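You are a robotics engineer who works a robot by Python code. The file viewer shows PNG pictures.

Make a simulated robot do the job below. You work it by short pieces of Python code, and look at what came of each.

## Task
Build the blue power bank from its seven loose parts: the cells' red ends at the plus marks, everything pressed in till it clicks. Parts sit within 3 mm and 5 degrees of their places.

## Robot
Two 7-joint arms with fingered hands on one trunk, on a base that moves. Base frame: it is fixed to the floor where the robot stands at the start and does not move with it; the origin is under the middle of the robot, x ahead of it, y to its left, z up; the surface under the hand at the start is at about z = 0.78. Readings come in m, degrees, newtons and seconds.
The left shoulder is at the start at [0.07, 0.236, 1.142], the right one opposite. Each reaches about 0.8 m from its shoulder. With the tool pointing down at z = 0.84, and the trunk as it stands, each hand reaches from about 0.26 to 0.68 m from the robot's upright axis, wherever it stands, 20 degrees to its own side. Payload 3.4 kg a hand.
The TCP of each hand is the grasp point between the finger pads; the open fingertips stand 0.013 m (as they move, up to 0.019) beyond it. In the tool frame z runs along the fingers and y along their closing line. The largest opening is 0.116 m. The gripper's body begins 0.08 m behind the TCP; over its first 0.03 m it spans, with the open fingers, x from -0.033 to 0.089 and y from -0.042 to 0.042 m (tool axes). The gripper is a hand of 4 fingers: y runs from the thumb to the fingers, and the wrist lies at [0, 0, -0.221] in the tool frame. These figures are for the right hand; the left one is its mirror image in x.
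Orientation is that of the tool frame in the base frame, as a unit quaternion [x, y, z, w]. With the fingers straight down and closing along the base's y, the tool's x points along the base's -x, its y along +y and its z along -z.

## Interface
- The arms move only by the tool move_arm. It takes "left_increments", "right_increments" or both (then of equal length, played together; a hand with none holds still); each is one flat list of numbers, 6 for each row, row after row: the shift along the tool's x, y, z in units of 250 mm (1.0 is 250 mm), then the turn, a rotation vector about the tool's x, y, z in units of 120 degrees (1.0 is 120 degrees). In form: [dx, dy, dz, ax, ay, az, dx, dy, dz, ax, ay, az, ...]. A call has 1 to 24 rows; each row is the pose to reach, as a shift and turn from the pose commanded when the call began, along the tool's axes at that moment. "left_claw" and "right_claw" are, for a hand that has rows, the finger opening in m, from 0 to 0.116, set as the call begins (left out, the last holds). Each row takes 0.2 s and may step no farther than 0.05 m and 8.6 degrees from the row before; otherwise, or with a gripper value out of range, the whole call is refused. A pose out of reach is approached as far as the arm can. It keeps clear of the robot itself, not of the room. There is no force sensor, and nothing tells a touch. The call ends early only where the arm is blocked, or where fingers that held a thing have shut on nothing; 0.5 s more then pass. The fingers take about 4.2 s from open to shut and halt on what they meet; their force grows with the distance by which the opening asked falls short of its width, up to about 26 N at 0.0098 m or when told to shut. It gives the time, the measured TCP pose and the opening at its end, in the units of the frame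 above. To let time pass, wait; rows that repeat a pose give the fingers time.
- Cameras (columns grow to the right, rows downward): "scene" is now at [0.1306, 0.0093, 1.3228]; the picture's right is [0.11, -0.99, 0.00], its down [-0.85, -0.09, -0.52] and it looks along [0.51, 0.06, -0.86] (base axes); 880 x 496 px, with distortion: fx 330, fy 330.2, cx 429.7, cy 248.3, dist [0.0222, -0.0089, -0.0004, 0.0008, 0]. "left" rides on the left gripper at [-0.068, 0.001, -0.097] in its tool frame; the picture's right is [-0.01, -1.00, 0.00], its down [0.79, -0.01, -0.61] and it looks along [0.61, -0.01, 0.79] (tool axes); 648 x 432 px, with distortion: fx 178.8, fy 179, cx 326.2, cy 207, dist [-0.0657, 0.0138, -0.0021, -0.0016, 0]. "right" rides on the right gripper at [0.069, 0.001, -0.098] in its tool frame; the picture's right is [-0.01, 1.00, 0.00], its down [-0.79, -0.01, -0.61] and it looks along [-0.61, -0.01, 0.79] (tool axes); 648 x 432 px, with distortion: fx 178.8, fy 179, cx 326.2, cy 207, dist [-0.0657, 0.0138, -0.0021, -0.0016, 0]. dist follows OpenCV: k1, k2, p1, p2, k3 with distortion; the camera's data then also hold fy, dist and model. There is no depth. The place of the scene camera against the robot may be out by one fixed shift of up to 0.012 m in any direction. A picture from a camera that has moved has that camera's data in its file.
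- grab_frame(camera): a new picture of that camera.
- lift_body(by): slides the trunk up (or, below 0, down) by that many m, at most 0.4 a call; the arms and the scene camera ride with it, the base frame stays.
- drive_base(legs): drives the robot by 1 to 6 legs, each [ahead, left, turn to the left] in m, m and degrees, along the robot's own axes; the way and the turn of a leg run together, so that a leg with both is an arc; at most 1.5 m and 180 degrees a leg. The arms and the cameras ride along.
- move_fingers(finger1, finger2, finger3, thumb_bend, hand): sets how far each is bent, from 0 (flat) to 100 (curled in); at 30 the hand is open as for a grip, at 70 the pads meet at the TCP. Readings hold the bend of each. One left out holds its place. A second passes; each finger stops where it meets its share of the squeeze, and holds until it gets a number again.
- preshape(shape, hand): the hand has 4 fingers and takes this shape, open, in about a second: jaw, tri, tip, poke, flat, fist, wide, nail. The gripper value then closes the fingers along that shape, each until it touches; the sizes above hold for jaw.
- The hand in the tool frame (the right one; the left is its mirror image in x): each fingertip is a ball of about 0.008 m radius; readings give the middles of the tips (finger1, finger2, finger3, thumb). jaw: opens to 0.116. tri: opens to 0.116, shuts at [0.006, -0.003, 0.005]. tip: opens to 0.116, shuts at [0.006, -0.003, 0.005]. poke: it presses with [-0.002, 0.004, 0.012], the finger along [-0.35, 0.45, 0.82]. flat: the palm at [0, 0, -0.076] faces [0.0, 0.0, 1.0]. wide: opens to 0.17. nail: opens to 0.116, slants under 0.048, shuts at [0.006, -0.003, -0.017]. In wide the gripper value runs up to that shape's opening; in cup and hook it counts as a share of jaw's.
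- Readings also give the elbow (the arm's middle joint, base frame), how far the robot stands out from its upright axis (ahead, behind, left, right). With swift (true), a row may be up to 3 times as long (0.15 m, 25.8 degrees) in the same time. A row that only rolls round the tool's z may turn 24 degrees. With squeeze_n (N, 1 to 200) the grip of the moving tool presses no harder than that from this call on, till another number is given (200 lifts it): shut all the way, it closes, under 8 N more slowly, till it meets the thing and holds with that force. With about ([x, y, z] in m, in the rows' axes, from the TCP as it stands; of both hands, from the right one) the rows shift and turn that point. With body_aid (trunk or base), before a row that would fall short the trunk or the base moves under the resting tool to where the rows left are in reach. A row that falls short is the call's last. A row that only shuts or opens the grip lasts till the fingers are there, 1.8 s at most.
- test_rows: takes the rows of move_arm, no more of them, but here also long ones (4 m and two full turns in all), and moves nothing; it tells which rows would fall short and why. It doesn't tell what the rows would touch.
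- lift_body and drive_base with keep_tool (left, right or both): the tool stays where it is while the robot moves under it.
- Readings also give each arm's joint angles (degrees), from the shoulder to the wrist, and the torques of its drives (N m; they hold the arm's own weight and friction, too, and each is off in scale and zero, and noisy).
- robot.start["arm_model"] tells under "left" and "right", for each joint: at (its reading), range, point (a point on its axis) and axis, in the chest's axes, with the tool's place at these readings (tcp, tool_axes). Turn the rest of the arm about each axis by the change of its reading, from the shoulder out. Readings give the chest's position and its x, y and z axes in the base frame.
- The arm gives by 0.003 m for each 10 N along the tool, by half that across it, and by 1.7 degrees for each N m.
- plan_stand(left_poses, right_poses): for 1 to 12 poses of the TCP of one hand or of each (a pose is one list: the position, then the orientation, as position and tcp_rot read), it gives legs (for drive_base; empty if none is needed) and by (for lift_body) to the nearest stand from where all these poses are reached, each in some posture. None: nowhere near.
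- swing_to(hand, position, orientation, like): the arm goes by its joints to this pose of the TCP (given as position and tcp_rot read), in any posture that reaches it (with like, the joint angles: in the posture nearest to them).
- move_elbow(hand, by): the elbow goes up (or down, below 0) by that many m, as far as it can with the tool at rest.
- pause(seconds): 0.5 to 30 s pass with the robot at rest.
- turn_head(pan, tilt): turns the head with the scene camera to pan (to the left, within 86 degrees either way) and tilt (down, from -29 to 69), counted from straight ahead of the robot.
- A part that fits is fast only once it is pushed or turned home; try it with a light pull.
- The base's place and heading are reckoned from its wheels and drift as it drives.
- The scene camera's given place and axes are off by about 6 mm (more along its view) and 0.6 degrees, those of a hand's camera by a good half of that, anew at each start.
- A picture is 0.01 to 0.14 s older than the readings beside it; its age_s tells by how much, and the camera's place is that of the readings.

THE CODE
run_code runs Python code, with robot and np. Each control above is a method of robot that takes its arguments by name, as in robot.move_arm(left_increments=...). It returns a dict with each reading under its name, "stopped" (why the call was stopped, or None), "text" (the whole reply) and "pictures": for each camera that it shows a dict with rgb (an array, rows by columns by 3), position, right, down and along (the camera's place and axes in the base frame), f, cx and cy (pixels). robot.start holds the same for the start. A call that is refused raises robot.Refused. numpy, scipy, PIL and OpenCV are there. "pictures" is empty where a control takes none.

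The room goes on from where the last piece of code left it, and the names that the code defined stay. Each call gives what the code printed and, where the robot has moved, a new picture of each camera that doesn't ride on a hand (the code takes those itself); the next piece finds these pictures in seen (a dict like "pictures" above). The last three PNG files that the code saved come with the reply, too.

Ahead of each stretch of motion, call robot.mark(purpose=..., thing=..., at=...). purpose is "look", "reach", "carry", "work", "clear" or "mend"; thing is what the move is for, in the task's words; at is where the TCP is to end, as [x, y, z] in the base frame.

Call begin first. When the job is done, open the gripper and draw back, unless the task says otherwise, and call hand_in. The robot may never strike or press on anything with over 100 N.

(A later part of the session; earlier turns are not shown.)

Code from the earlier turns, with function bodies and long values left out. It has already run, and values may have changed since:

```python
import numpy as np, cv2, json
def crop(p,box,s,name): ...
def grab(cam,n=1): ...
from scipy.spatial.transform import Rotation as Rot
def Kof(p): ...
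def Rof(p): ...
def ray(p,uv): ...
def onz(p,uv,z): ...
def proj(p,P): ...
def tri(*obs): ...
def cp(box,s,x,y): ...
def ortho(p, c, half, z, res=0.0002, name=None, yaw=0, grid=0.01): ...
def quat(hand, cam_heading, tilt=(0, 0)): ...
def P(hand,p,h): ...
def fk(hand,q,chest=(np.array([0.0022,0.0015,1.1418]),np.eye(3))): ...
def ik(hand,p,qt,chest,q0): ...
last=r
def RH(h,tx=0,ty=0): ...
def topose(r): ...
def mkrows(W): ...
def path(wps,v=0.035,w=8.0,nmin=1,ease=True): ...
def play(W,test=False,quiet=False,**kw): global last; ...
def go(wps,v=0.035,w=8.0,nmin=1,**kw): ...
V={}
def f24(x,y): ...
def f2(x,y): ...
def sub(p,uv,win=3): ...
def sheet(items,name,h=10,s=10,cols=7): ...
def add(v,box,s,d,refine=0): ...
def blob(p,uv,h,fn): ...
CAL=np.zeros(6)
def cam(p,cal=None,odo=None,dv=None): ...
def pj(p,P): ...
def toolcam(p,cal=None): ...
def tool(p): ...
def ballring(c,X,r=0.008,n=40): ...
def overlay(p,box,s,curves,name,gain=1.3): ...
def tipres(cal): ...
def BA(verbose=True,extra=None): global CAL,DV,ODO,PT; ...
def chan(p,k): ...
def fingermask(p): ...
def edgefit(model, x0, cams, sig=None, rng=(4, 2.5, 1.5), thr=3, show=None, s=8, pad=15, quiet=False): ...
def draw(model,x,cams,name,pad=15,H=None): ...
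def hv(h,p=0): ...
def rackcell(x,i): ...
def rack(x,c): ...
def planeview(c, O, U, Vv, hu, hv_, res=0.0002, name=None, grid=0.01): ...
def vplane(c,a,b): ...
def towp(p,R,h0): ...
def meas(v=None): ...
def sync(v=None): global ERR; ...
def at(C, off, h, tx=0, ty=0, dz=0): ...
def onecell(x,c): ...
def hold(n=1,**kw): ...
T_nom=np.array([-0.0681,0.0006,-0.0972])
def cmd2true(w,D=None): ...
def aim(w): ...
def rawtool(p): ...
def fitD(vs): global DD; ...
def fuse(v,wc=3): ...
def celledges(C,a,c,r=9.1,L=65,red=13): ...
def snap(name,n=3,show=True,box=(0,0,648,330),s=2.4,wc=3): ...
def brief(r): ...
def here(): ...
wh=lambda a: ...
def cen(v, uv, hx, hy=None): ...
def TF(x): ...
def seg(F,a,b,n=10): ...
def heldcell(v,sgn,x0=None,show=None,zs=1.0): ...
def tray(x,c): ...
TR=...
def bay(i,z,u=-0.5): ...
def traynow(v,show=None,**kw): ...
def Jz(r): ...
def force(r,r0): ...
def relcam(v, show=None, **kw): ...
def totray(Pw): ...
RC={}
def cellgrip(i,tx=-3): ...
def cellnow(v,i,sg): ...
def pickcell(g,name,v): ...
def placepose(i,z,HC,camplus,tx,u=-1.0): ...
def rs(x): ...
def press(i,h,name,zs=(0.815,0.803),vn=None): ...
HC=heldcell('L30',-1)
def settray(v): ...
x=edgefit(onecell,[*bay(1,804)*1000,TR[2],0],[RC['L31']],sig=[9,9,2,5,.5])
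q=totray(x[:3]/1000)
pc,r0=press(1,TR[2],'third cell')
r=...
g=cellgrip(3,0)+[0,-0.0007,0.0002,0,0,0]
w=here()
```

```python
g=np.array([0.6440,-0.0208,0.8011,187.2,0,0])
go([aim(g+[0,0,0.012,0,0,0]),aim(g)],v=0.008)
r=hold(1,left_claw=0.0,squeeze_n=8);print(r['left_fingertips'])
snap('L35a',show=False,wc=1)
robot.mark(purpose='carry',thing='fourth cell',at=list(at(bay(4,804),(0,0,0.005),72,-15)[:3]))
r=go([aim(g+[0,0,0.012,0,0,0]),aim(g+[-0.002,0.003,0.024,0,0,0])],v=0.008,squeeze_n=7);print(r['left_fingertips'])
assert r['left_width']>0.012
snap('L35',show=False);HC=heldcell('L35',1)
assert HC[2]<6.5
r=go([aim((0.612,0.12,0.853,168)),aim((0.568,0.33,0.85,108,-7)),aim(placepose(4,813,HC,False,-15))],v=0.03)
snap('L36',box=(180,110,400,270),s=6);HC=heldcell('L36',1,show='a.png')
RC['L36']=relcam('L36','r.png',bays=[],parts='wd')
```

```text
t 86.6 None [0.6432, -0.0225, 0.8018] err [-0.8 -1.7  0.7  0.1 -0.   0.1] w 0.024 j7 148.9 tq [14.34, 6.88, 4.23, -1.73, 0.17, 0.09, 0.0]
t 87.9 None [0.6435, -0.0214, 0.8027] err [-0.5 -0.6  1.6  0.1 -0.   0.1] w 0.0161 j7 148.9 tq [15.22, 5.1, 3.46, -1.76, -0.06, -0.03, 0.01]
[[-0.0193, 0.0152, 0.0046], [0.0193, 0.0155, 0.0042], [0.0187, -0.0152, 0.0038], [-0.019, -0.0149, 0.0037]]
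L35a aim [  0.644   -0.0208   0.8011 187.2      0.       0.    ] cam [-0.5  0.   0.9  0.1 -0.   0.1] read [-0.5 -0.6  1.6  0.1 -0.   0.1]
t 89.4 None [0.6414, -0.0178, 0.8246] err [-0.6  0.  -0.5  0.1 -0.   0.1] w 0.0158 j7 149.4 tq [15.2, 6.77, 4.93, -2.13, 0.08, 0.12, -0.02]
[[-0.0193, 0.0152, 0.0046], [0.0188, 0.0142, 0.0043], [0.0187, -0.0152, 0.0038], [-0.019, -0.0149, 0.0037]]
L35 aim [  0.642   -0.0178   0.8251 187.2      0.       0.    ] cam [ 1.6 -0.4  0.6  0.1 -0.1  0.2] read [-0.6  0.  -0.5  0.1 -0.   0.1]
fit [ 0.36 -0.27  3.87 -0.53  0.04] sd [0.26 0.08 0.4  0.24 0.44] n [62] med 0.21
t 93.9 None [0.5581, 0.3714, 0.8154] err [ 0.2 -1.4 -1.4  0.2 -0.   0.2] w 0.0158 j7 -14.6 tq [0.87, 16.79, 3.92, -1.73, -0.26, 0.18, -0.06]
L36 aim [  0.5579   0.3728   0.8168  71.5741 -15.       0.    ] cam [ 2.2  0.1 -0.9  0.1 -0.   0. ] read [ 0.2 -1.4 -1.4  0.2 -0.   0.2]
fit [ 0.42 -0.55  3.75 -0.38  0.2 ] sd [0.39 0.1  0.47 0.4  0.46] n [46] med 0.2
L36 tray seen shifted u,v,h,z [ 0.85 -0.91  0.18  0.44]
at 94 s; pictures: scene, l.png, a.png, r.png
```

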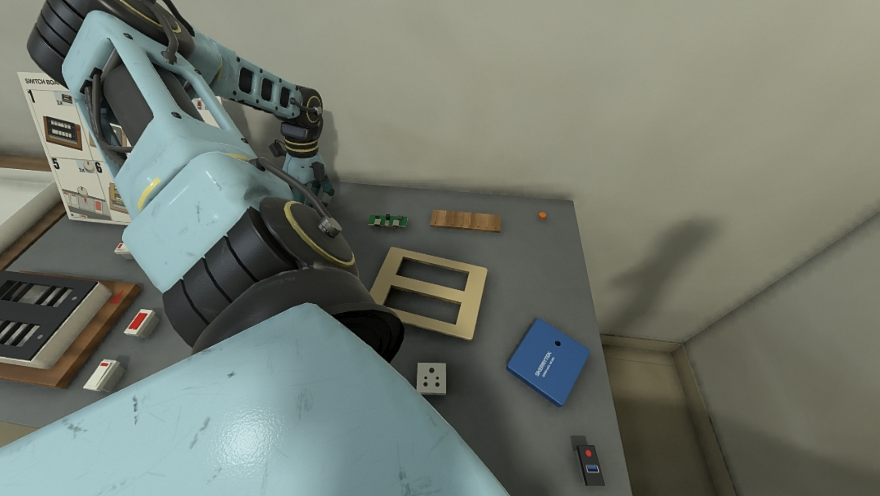

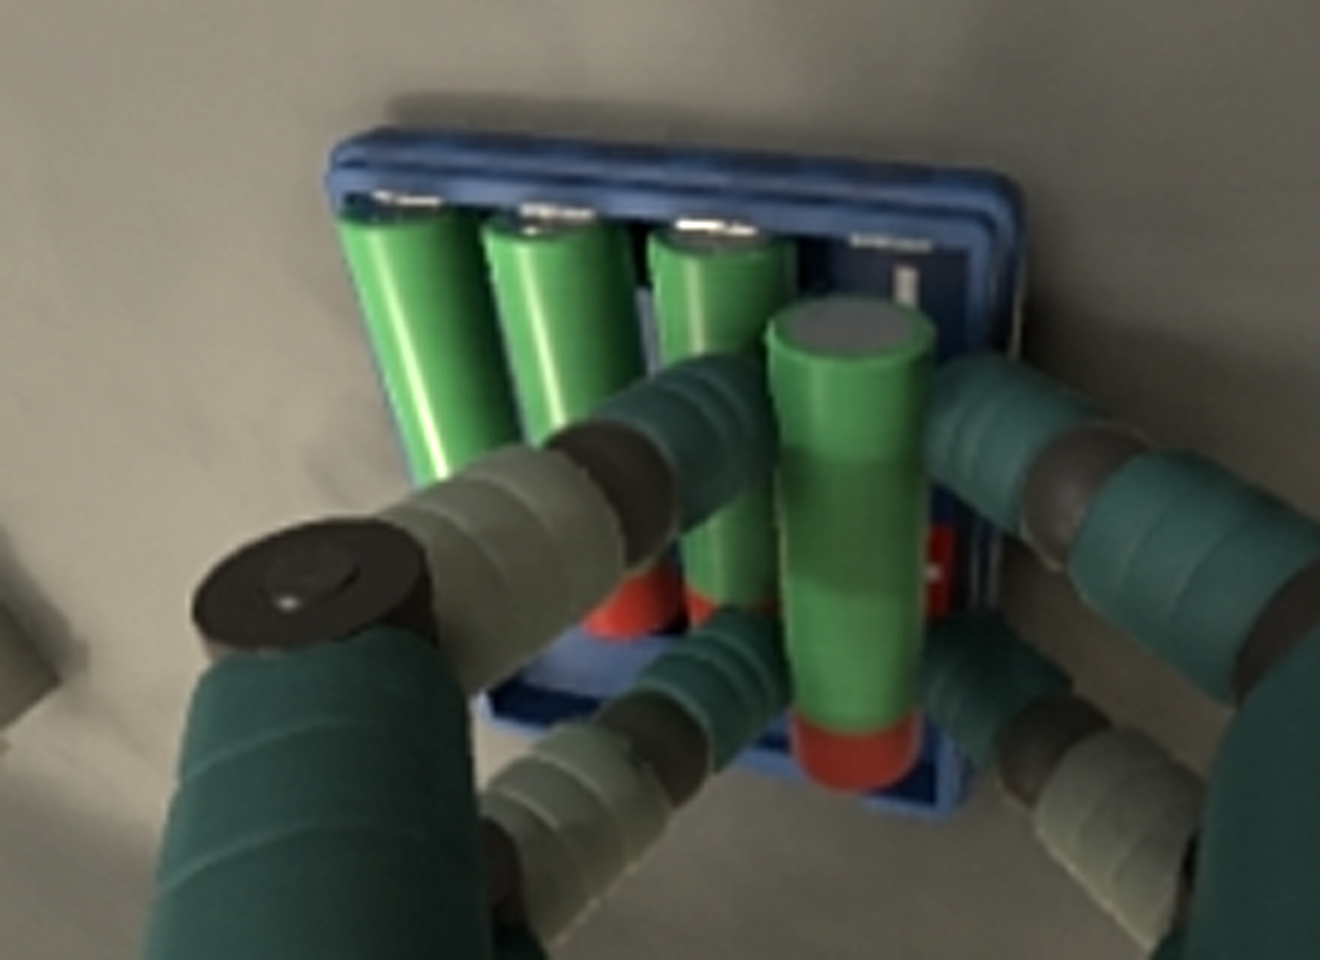

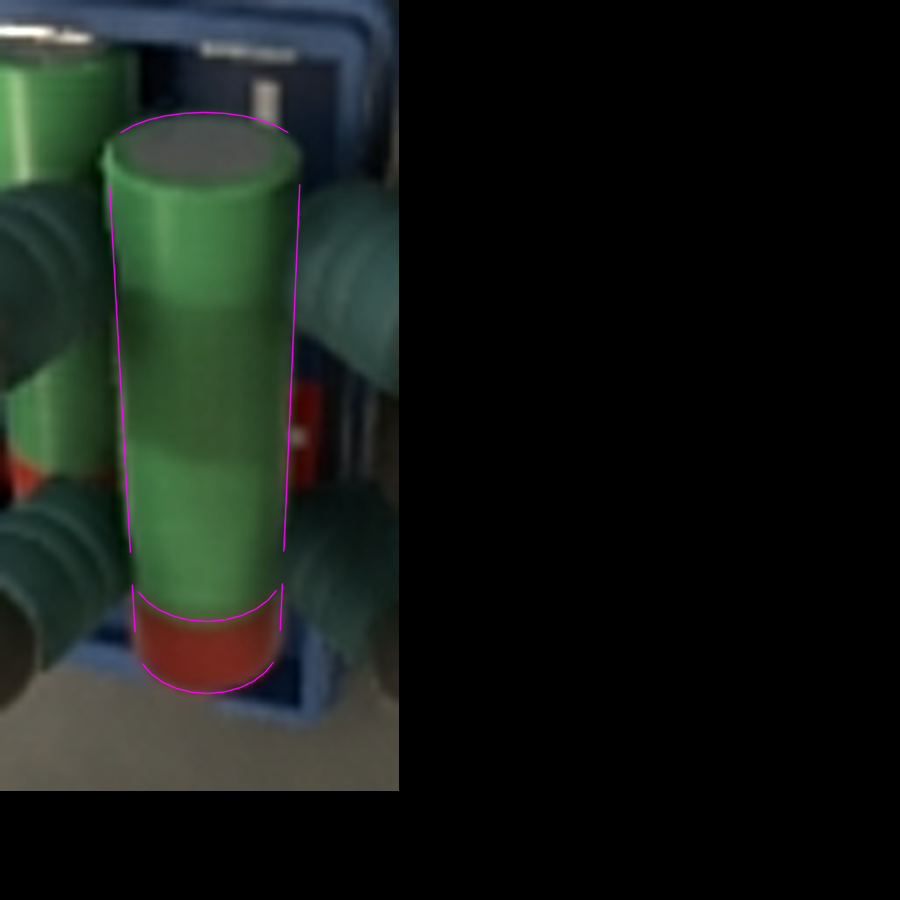

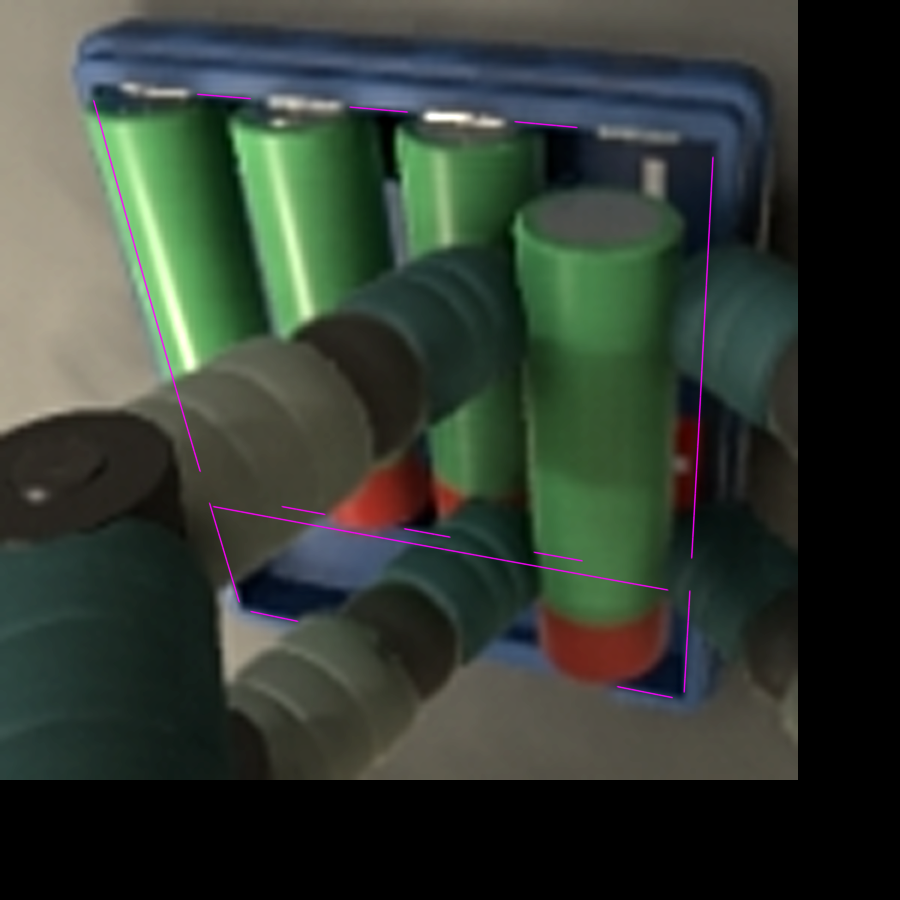

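```python
dz=settray('L36');print(dz)
g=placepose(4,805.6+dz,HC,False,-15,-0.9);r0=last
r=go([aim(g+[0,0,0.003,0,0,0]),aim(g)],v=0.004);print('F',force(r,r0));snap('L37',box=(180,110,400,270),s=6,show='a.png',wc=1)
RC['L37']=relcam('L37',bays=[],parts='wd')
x=edgefit(onecell,[*bay(4,805)*1000,TR[2],0],[RC['L37']],sig=[9,9,2,5,.5]);q=totray(x[:3]/1000);print(q)
assert abs(q[0]+0.9)<1.0 and abs(q[1]-33.4)<1.5
robot.mark(purpose='clear',thing='fourth cell',at=list(g[:3]))
r=hold(1,left_claw=0.023)
snap('L38',box=(180,110,400,270),s=6,wc=1);RC['L38']=relcam('L38',bays=[],parts='wd')
```

```text
0.9053243594444352
t 94.8 None [0.5565, 0.3715, 0.8111] err [ 0.4 -1.2  0.8 -0.2 -0.   0.2] w 0.0158 j7 -14.5 tq [0.85, 16.88, 4.01, -2.01, -0.1, 0.16, 0.0]
F -0.4
L37 aim [  0.5561   0.3727   0.8103  71.9089 -15.       0.    ] cam [ 1.3  0.3  0.9 -0.2 -0.1  0.1] read [ 0.4 -1.2  0.8 -0.2 -0.   0.2]
L37 tray seen shifted u,v,h,z [0.07 0.75 0.17 0.72]
fit [555.6  372.72 806.93 251.83  -0.14] sd [0.22 0.24 0.42 0.43 0.46] n [52] med 0.19
[ -1.249   33.4107 806.9329]
t 96.0 None [0.5564, 0.3716, 0.8112] err [ 0.3 -1.1  0.9 -0.2 -0.   0.2] w 0.0236 j7 -14.5 tq [1.34, 17.09, 4.13, -1.79, -0.14, 0.21, -0.01]
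L38 aim [  0.5561   0.3727   0.8103  71.9089 -15.       0.    ] cam [ 1.2  0.4  1.  -0.2 -0.1  0.1] read [ 0.3 -1.1  0.9 -0.2 -0.   0.2]
L38 tray seen shifted u,v,h,z [0.22 0.34 0.21 0.84]
at 96 s; pictures: scene, a.png, l.png
```

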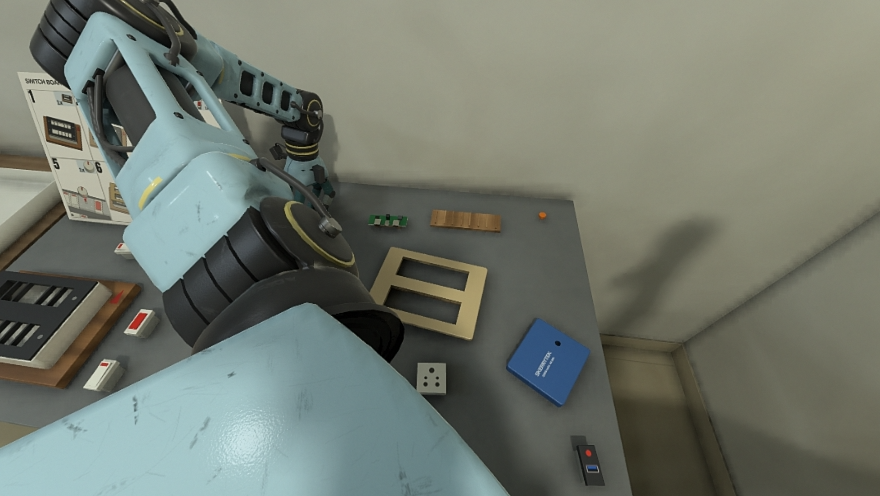

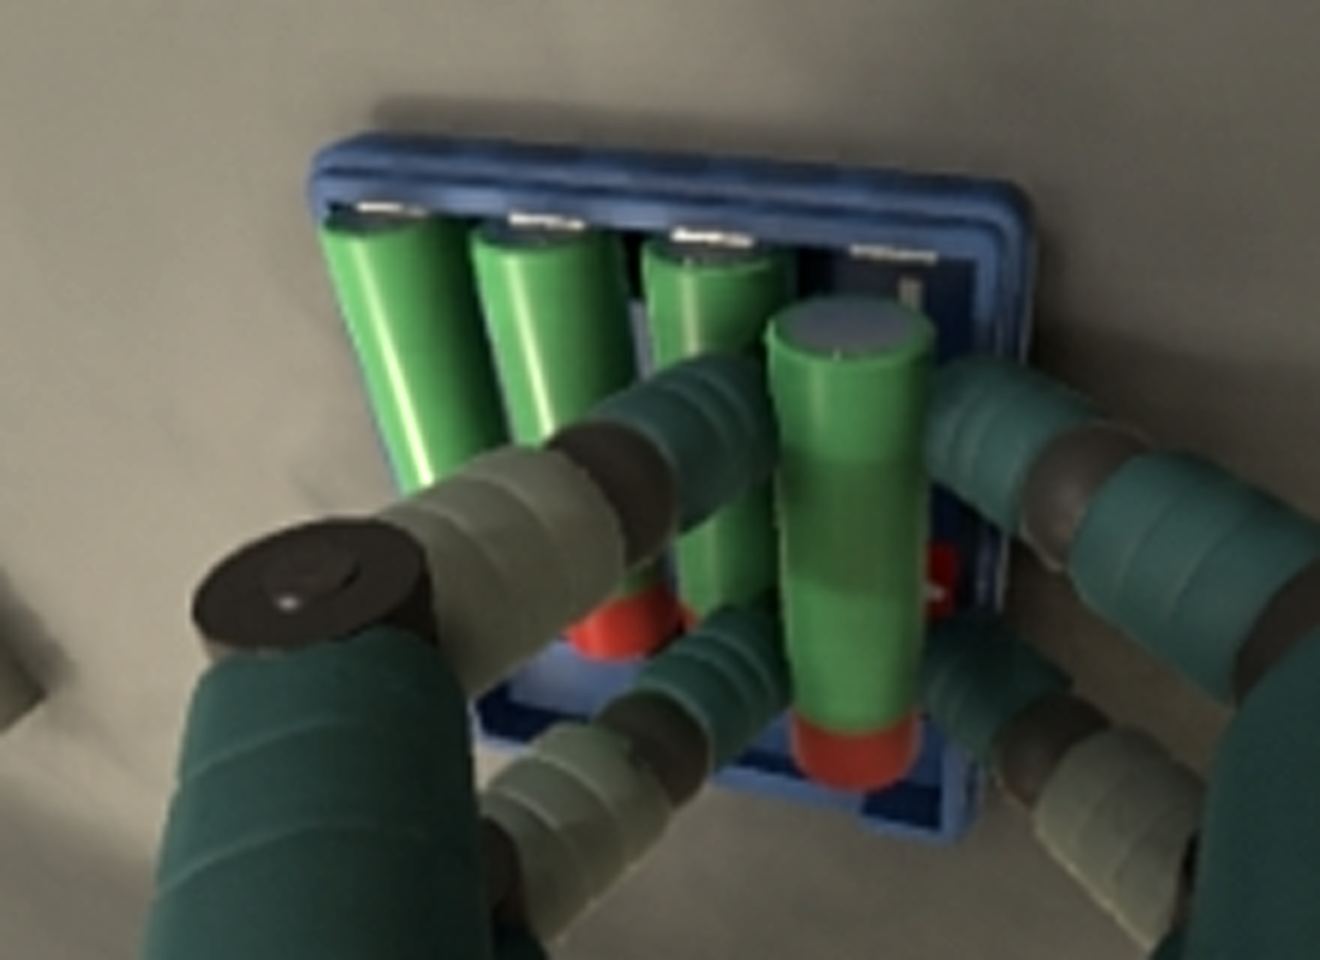

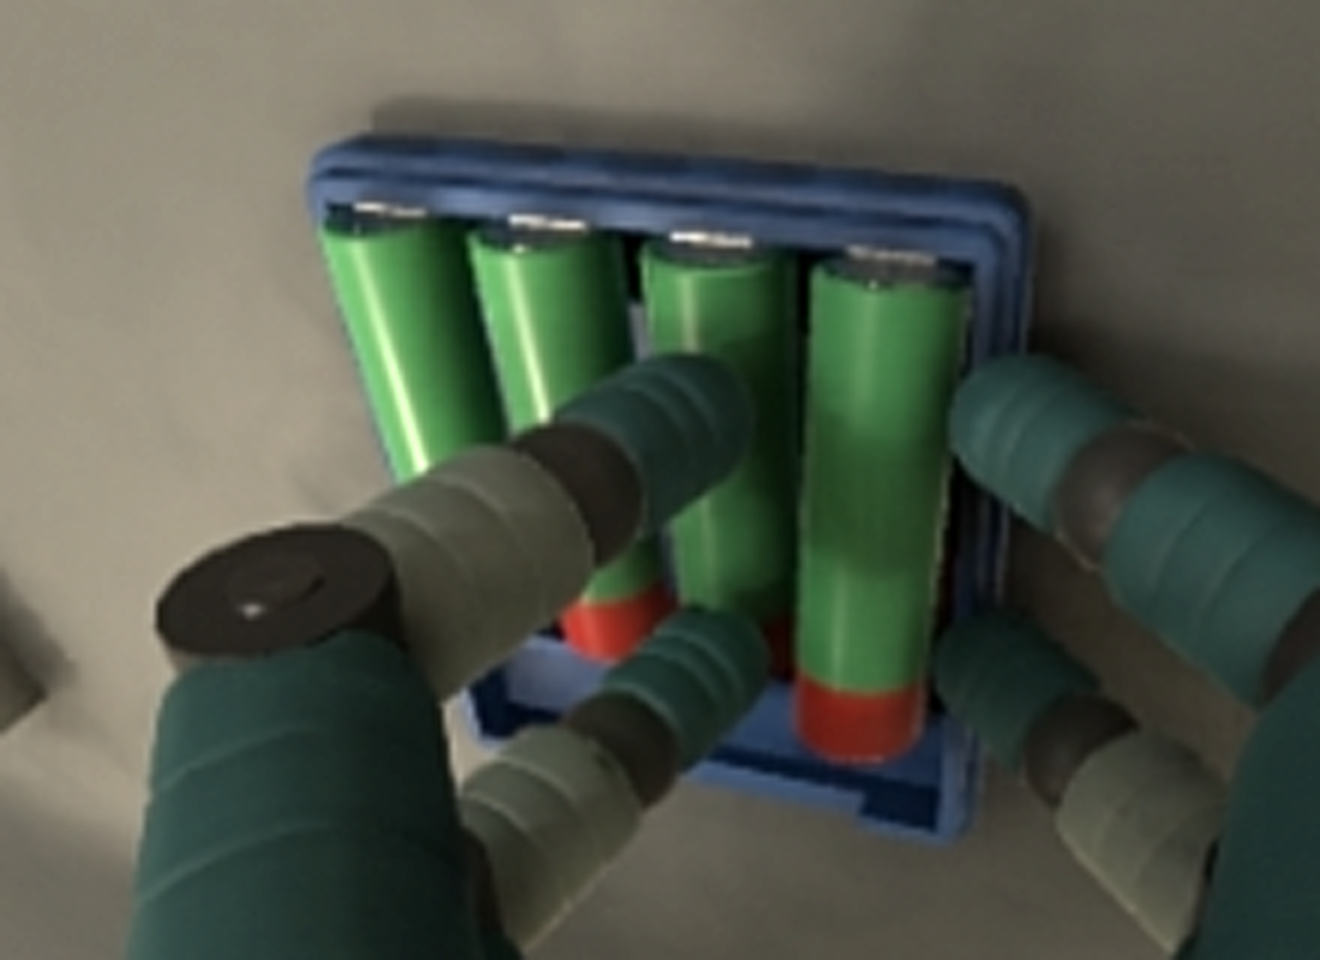

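```python
settray('L38');h=TR[2]-180
pc,r0=press(4,h,'fourth cell')
r=go([aim((pc[0],pc[1],0.8105,h))],v=0.004);print('F',force(r,r0))
if r['left_position'][2]<0.816:
    r=go([aim((pc[0],pc[1],0.8035,h))],v=0.004);print('F',force(r,r0))
snap('L39',box=(180,110,400,270),s=6,wc=0);RC['L39']=relcam('L39',bays=[],parts='wd');print(totray(RC['L39']['position']))
```

```text
t 97.5 None [0.555, 0.3717, 0.8258] err [-0.2 -0.6 -0.2 -0.  -0.2 -0.1] w 0.0236 j7 -16.5 tq [-0.63, 15.43, 4.11, -1.45, 0.04, -0.06, -0.06]
t 99.1 None [0.555, 0.3717, 0.8258] err [-0.2 -0.6 -0.2 -0.  -0.2 -0.1] w 0.0 j7 -16.6 tq [-0.77, 14.97, 4.36, -1.78, -0.04, 0.0, -0.01]
t 100.9 None [0.556, 0.3718, 0.8131] err [ 0.8 -0.5  2.6 -0.3 -0.1 -0.1] w 0.0 j7 -16.8 tq [-2.8, 11.95, 1.93, -1.53, -0.42, 0.06, 0.07]
F 9.6
t 101.6 None [0.5558, 0.3711, 0.8123] err [ 0.6 -1.2  8.8 -0.2  0.  -0.4] w 0.0 j7 -16.7 tq [-3.94, 5.91, -0.31, 0.24, 0.08, 0.49, 0.16]
F 25.6
L39 aim [ 0.5552  0.3723  0.8035 72.4826 -0.      0.    ] cam [ 1.  -0.9  7.7 -0.2  0.2 -0.5] read [ 0.6 -1.2  8.8 -0.2  0.  -0.4]
L39 tray seen shifted u,v,h,z [-0.32  0.83  0.12  0.45]
[-76.6293  35.4764 913.9563]
at 102 s; pictures: scene, l.png
```

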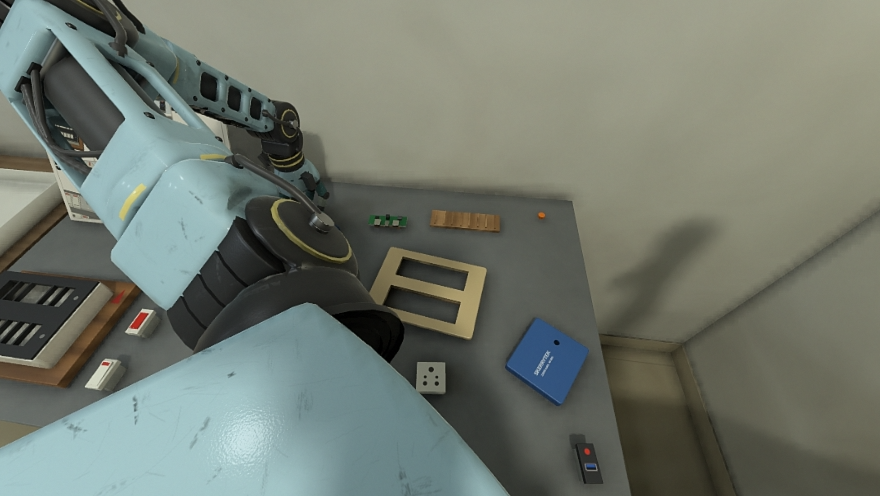

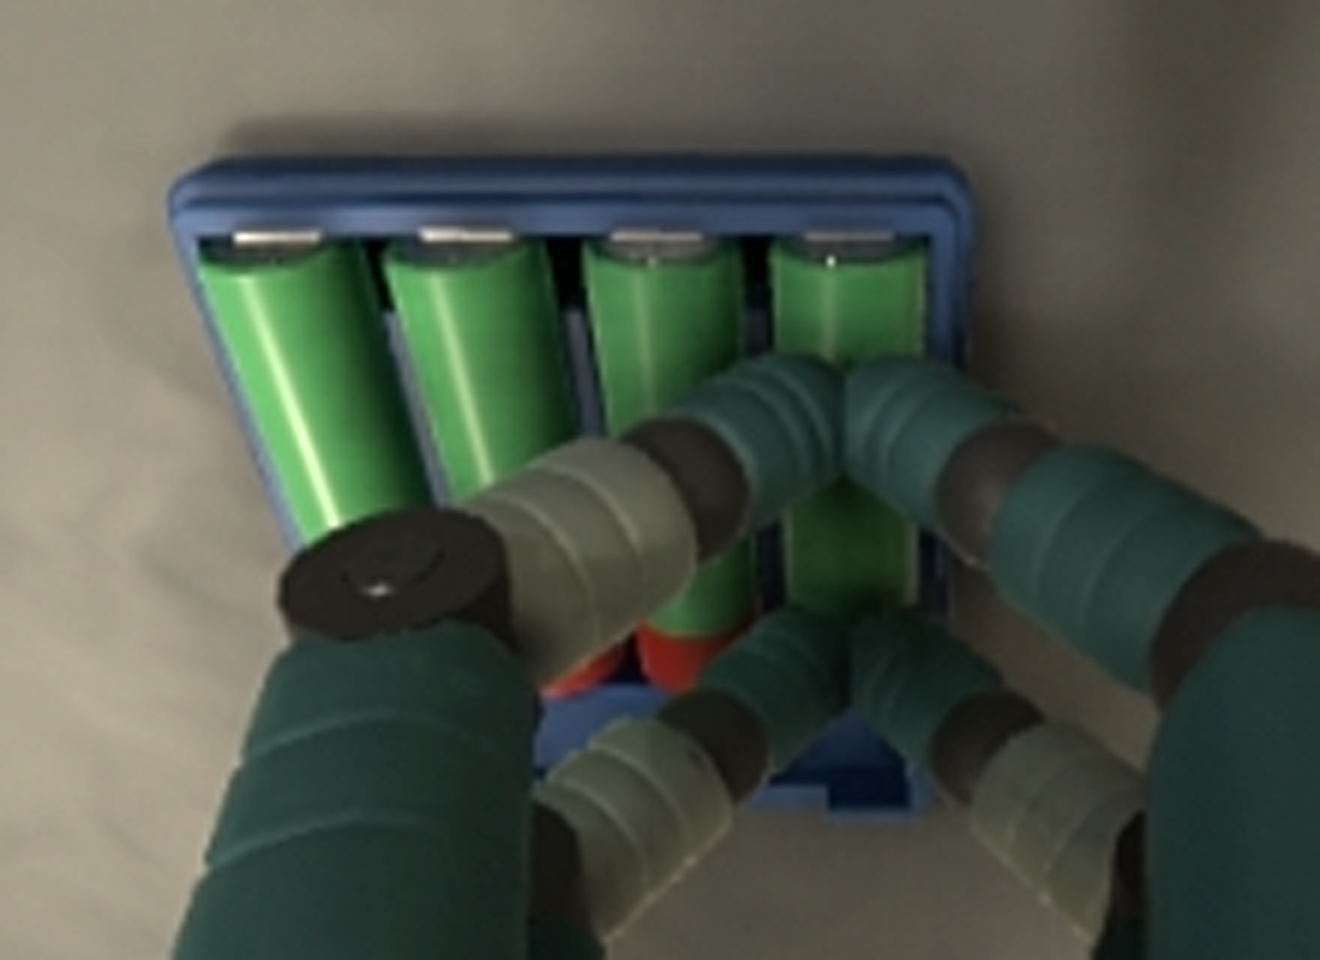

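```python
Bc=np.mean([PT[k] for k in('Bbl','Bbr','Bfl','Bfr')],0);d=(PT['Bfl']+PT['Bbl']-PT['Bfr']-PT['Bbr']);hb=np.degrees(np.arctan2(d[1],d[0]))+90
def tob(Pw): d=(np.array(Pw)-Bc)*1000;return np.round([d@hv(hb),d@hv(hb+90),d[2]],1)
print(Bc,hb)
for k in PT:
    if k[0] in 'Bp' : print(k,tob(PT[k]))
c2,c3,c4=cam('L2'),cam('L3'),cam('L4');q2=lambda *a:(c2,cp((310,120),12,*a));q3=lambda *a:(c3,cp((315,120),12,*a));q4=lambda *a:(c4,cp((410,115),12,*a))
for n,o in {'post top fr':(q2(518,680),q3(599,603),q4(775,462)),'post top fl':(q2(557,620),q3(682,566),q4(855,464)),'post top br':(q3(630,672),q4(733,560)),'post top bl':(q2(625,655),q4(812,560)),'post base fr':(q3(572,558),q4(682,420)),'post base fl':(q2(552,594),q3(650,520)),'ind fr':(q3(308,722),q4(372,456)),'ind fl':(q3(395,680),q4(490,456)),'pcb bottom fr':(q3(116,603),q4(238,217))}.items():
    X,e=tri(*o);print(n,tob(X),e)
TR0=TR.copy()
def rel(v,**kw):
    TR[:3]=RC[v]['shift'][:3];q=relcam(v,**kw)
    for k in('right','down','along'): q[k]=np.array([q[k]@hv(TR[2]),q[k]@hv(TR[2]+90),q[k][2]])
    q['position']=totray(q['position'])/1000;TR[:]=TR0;return q
a=rel('L33',bays=[3],parts='wdp');b_=rel('L27',bays=[0,3],parts='wdp');c_=rel('L14',bays=[0,1,3],parts='wm');d_=rel('L31',bays=[3],parts='wd')
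def onpl(c,uv,ax,val): o,d=ray(c,uv);return np.round((o+d*(val/1000-o[ax])/d[ax])*1000,1)
print('floor at divider',onpl(a,cp((180,90),6,600,303),0,36.17),onpl(b_,cp((220,90),7,600,350),0,36.17),'floor at side',onpl(d_,cp((180,90),6,340,160),1,43.17))
print('sill inner',onpl(c_,cp((230,120),8,650,1030),0,64.24),'floor',onpl(c_,cp((230,120),8,650,1000),0,64.24),'lip',onpl(c_,cp((230,120),8,930,1062),0,64.24),onpl(c_,cp((230,120),8,872,1062),0,64.24))
overlay(V['L6'],(400,130,560,210),9,[],'a.png',1.6);overlay(V['L10'],(265,225,320,280),14,[],'l.png',1.6);
```

```text
[0.5898 0.2027 0.7936] 189.84964281682193
pLfl [ 19.1 -26.9   6.1]
pLfr [ 19.5 -14.1   6.3]
pLbl [  4.  -26.9   6.6]
pLbr [  4.  -14.    6.4]
pRfl [19.5 14.   6.6]
pRfr [19.6 26.9  6.4]
pRbl [ 4.1 13.9  6.4]
pRbr [ 4.2 27.   6.7]
pCbl [ 4.3 -4.4  3.5]
pCbr [4.2 4.3 3.5]
Bbl [-13.4 -42.5  -0. ]
Bbr [-13.4  42.6   0.6]
Bfl [ 13.4 -42.6  -0.3]
Bfr [13.4 42.5 -0.4]
post top fr [ 0.1  3.1 10.9] [array([0.2, 0.4]), array([-0. , -0.7]), array([-0. ,  0.1])]
post top fl [-0.4 -4.3 10.1] [array([0.4, 0.4]), array([-0.2, -0.7]), array([0.1, 0.2])]
post top br [-7.4  3.4 11.7] [array([-0.1, -0.2]), array([0. , 0.2])]
post top bl [-8.  -4.4 10.3] [array([-0.1, -0.1]), array([-0. ,  0.1])]
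post base fr [-0.2  4.   1.4] [array([-0.1, -0.2]), array([0. , 0.2])]
post base fl [-1.3 -3.5  0.1] [array([-0.1, -0.1]), array([0. , 0.2])]
ind fr [-1.4 31.3  5.4] [array([-0.1, -0.1]), array([0. , 0.2])]
ind fl [-1.1 22.4  6.2] [array([-0. , -0.1]), array([0. , 0.1])]
pcb bottom fr [14.  42.7 -3. ] [array([-0.1, -0.1]), array([0. , 0.2])]
L33 tray seen shifted u,v,h,z [ 0.   -0.    0.    0.69]
L27 tray seen shifted u,v,h,z [-0.    0.   -0.    0.26]
L14 tray seen shifted u,v,h,z [ 0.01 -0.   -0.01  0.06]
L31 tray seen shifted u,v,h,z [-0.    0.01  0.01  0.2 ]
floor at divider [ 36.2  -2.6 781.1] [ 36.2   0.  779.9] floor at side [ 50.2  43.2 780.7]
sill inner [ 64.2   1.6 786. ] floor [ 64.2   1.3 781.1] lip [ 64.2  36.5 790.5] [ 64.2  29.3 790.6]
at 102 s; pictures: a.png, l.png
```

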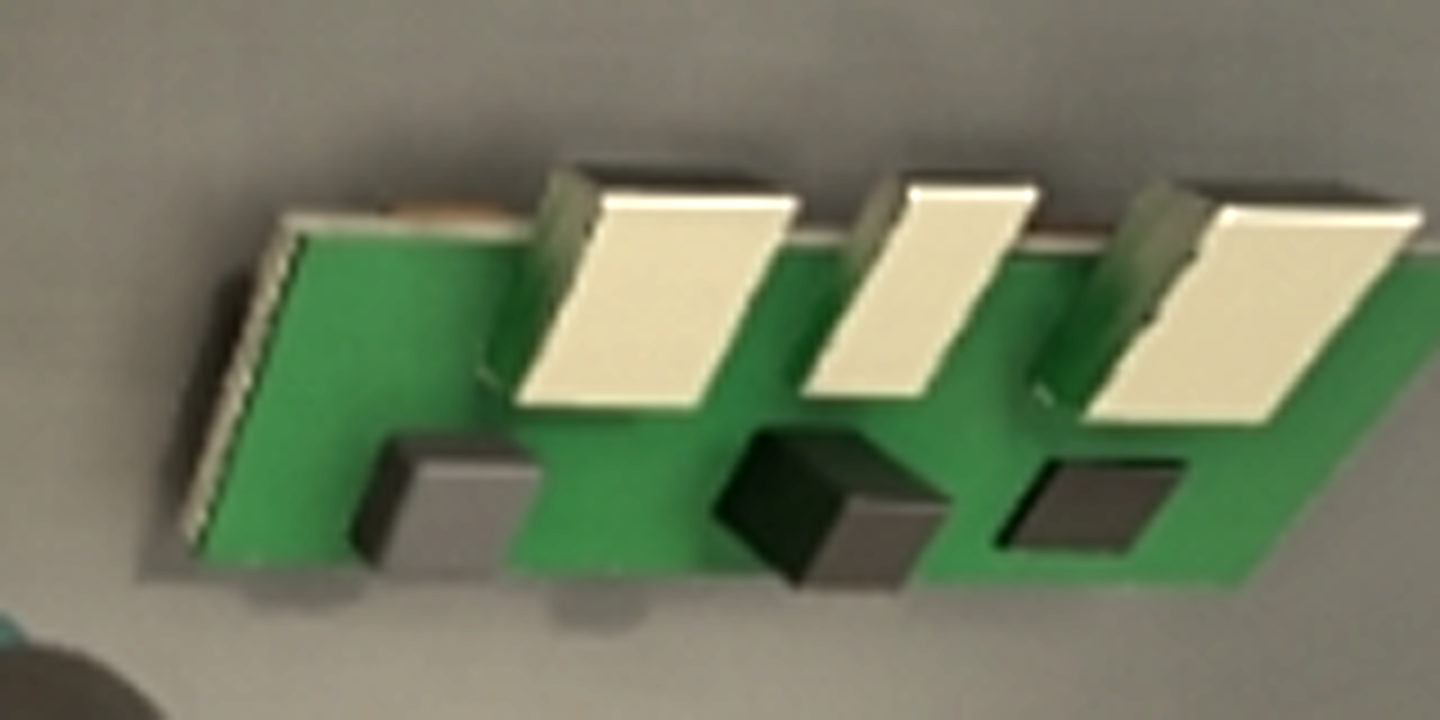

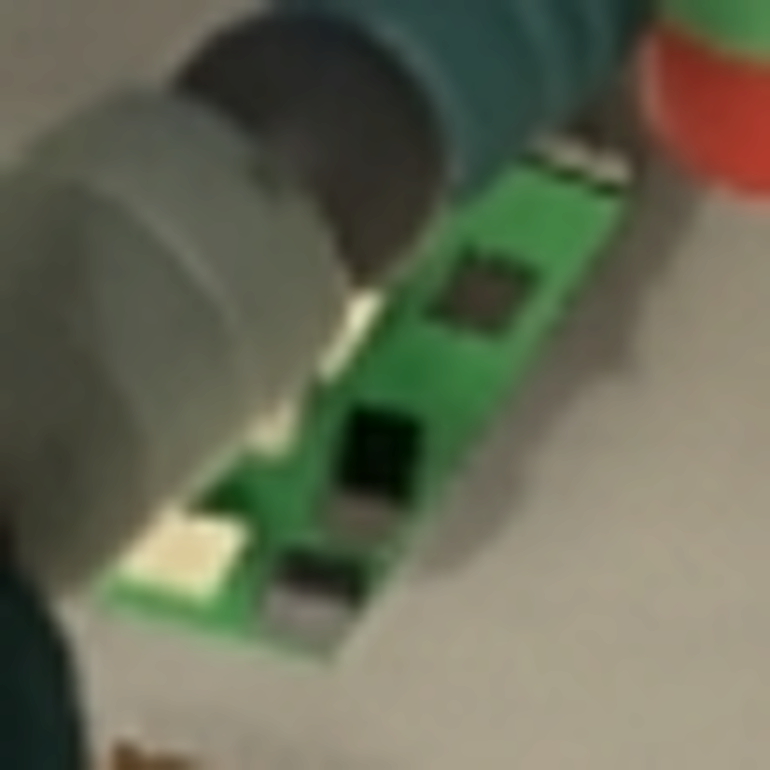

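```python
TR[:3]=RC['L39']['shift'][:3]
post=Bc+hv(hb)*(-0.004)
robot.mark(purpose='reach',thing='board',at=list(at(post+[0,0,0.009],(-0.006,-0.003,0.005),hb)[:3]))
w=here()
go([aim(w+[0,0,0.014,0,0,0]),aim(w+[0,-0.001,0.024,1,0,0]),aim((0.565,0.325,0.85,122))],v=0.03)
last=r=robot.preshape(shape='tip',hand='left');print(r['left_fingertips'],r['left_width'],r['left_bend'],r['time_s'])
snap('L40',show='a.png')
r=go([aim(at(post+[0,0,0.035],(-0.006,-0.003,0.005),hb))],v=0.012,w=5,left_claw=0.016,squeeze_n=8);print(r['left_fingertips'],r['left_bend'])
snap('L41');
```

```text
t 104.1 None [0.5647, 0.3243, 0.8503] err [-0.3 -0.7  0.3  0.1 -0.   0.2] w 0.0 j7 37.5 tq [1.35, 16.2, 3.76, -2.15, -0.04, 0.01, -0.02]
[[-0.0189, 0.0648, 0.0046], [0.0195, 0.0632, 0.0067], [0.019, -0.0631, 0.0061], [-0.0185, -0.0663, 0.0044]] 0.1156 [32.0, 32.0, 32.0, 19.0] 105.0
L40 aim [  0.565   0.325   0.85  122.      0.      0.   ] cam [-0.3 -0.4  0.2 -0.1 -0.2  0.1] read [-0.2 -0.7  0.3  0.  -0.   0.2]
t 108.5 None [0.5999, 0.2001, 0.8332] err [-0.3 -1.4 -0.4 -0.2  0.1 -0.2] w 0.015 j7 121.2 tq [6.79, 14.87, 3.21, -1.88, 0.05, 0.06, 0.02]
[[-0.0188, 0.0155, 0.0047], [0.0189, 0.0155, 0.0052], [0.0189, -0.0153, 0.005], [-0.0184, -0.0164, 0.0043]] [65.0, 65.0, 64.0, 65.0]
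L41 aim [  0.6002   0.2015   0.8336 189.8496   0.       0.    ] cam [ 0.7 -0.8  0.7 -0.3  0.1 -0.3] read [-0.3 -1.4 -0.4 -0.2  0.1 -0.2]
at 108 s; pictures: scene, a.png, l.png
```

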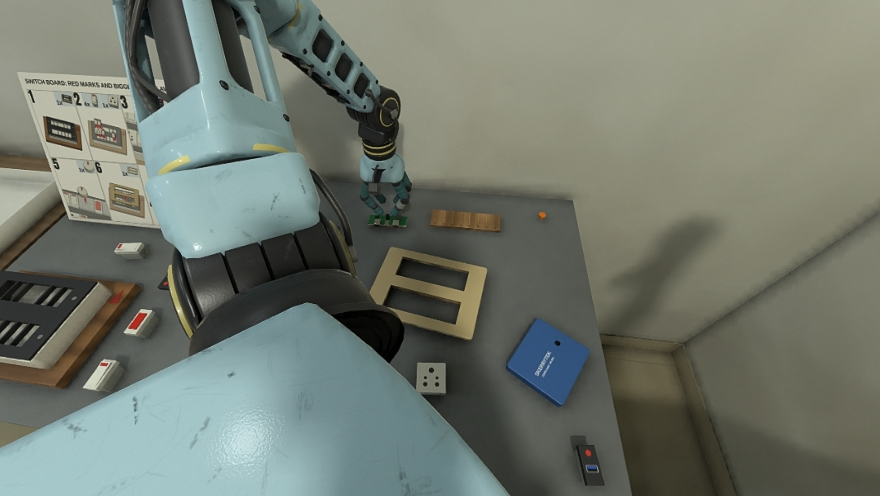

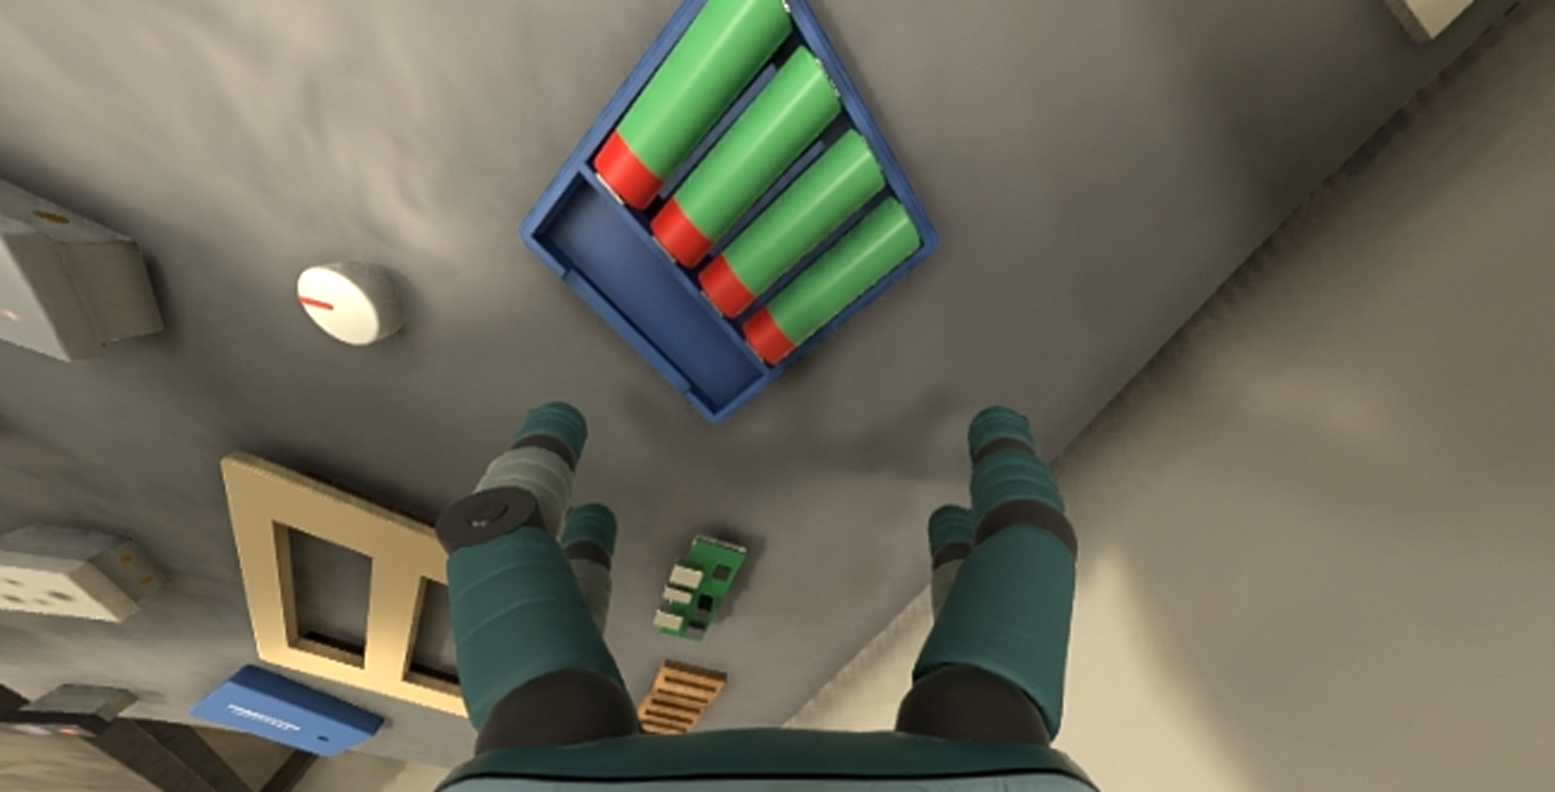

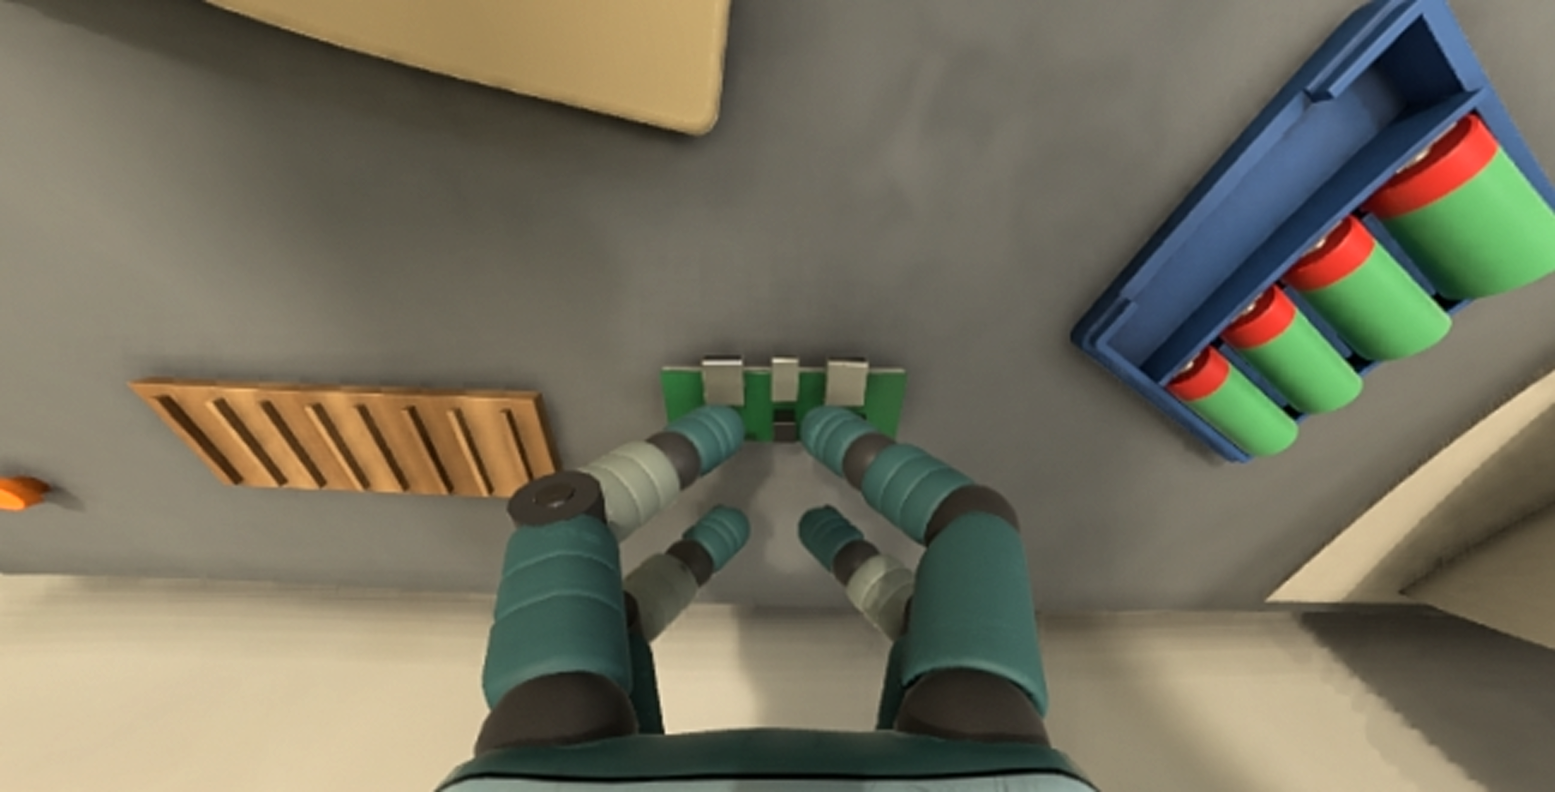

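```python
def boardedges(C,R,parts='fepb'):
    F=lambda q:C+R.apply(np.array(q,float))/1000;D=lambda d:R.apply(np.array(d,float));E=[]
    for s in(-1,1):
        if 'e' in parts:E.append((seg(F,(-11,s*42.55,0),(11,s*42.55,0),10),D((0,-s,0)),'g',1))
        if 'f' in parts:E.append((seg(F,(13.4,s*30,0),(13.4,s*40,0),5),D((-1,0,0)),'g',1))
        if 'b' in parts:E.append((seg(F,(-13.4,s*33,0),(-13.4,s*41,0),4),D((1,0,0)),'g',1))
        if 'p' in parts:
            E.append((seg(F,(6,s*26.95,6.4),(17.5,s*26.95,6.4),8),D((0,-s,0)),'R',1));E.append((seg(F,(6,s*14,6.4),(17.5,s*14,6.4),8),D((0,s,0)),'R',1))
            E.append((seg(F,(4.1,s*16,6.4),(4.1,s*25,6.4),8),D((1,0,0)),'R',1));E.append((seg(F,(19.45,s*16,6.4),(19.45,s*25,6.4),8),D((-1,0,0)),'R',1))
            E.append((seg(F,(6,s*4.35,3.5),(12,s*4.35,3.5),5),D((0,-s,0)),'R',1))
    if 'p' in parts:E.append((seg(F,(4.2,-3,3.5),(4.2,3,3.5),5),D((1,0,0)),'R',1))
    return E
def chan(p,k):
    key='ch_'+k
    if key not in p:
        a=p['rgb'].astype(float);R,G,B=a[...,0],a[...,1],a[...,2]
        p[key]={'g':G-R,'r':R-G,'b':B-R,'l':(R*.3+G*.59+B*.11),'o':R-B,'B':B,'G':G,'R':R}[k]
    return p[key]
def Rb(x): return Rot.from_euler('ZYX',x[3:6],degrees=True)
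def board(x,c): return boardedges(np.array(x[:3])/1000,Rb(x),c.get('bparts','ep'))
xb=edgefit(board,[*Bc*1000,hb,0,0],[cam('L41')],sig=[9,9,3,5,.1,.1],show='a.png',thr=6)
print((tool('L41')[0]-cmd2true(V['L41']['cmd'])[0])*1000)
overlay(V['L41'],(265,135,390,200),11,[],'l.png',1.6);
```

```text
fit [589.85 203.19 793.89 189.9   -0.     0.01] sd [0.13 0.07 0.28 0.21 0.1  0.1 ] n [82] med 0.1
[ 0.0788 -0.434   0.0626]
at 108 s; pictures: a.png, l.png
```

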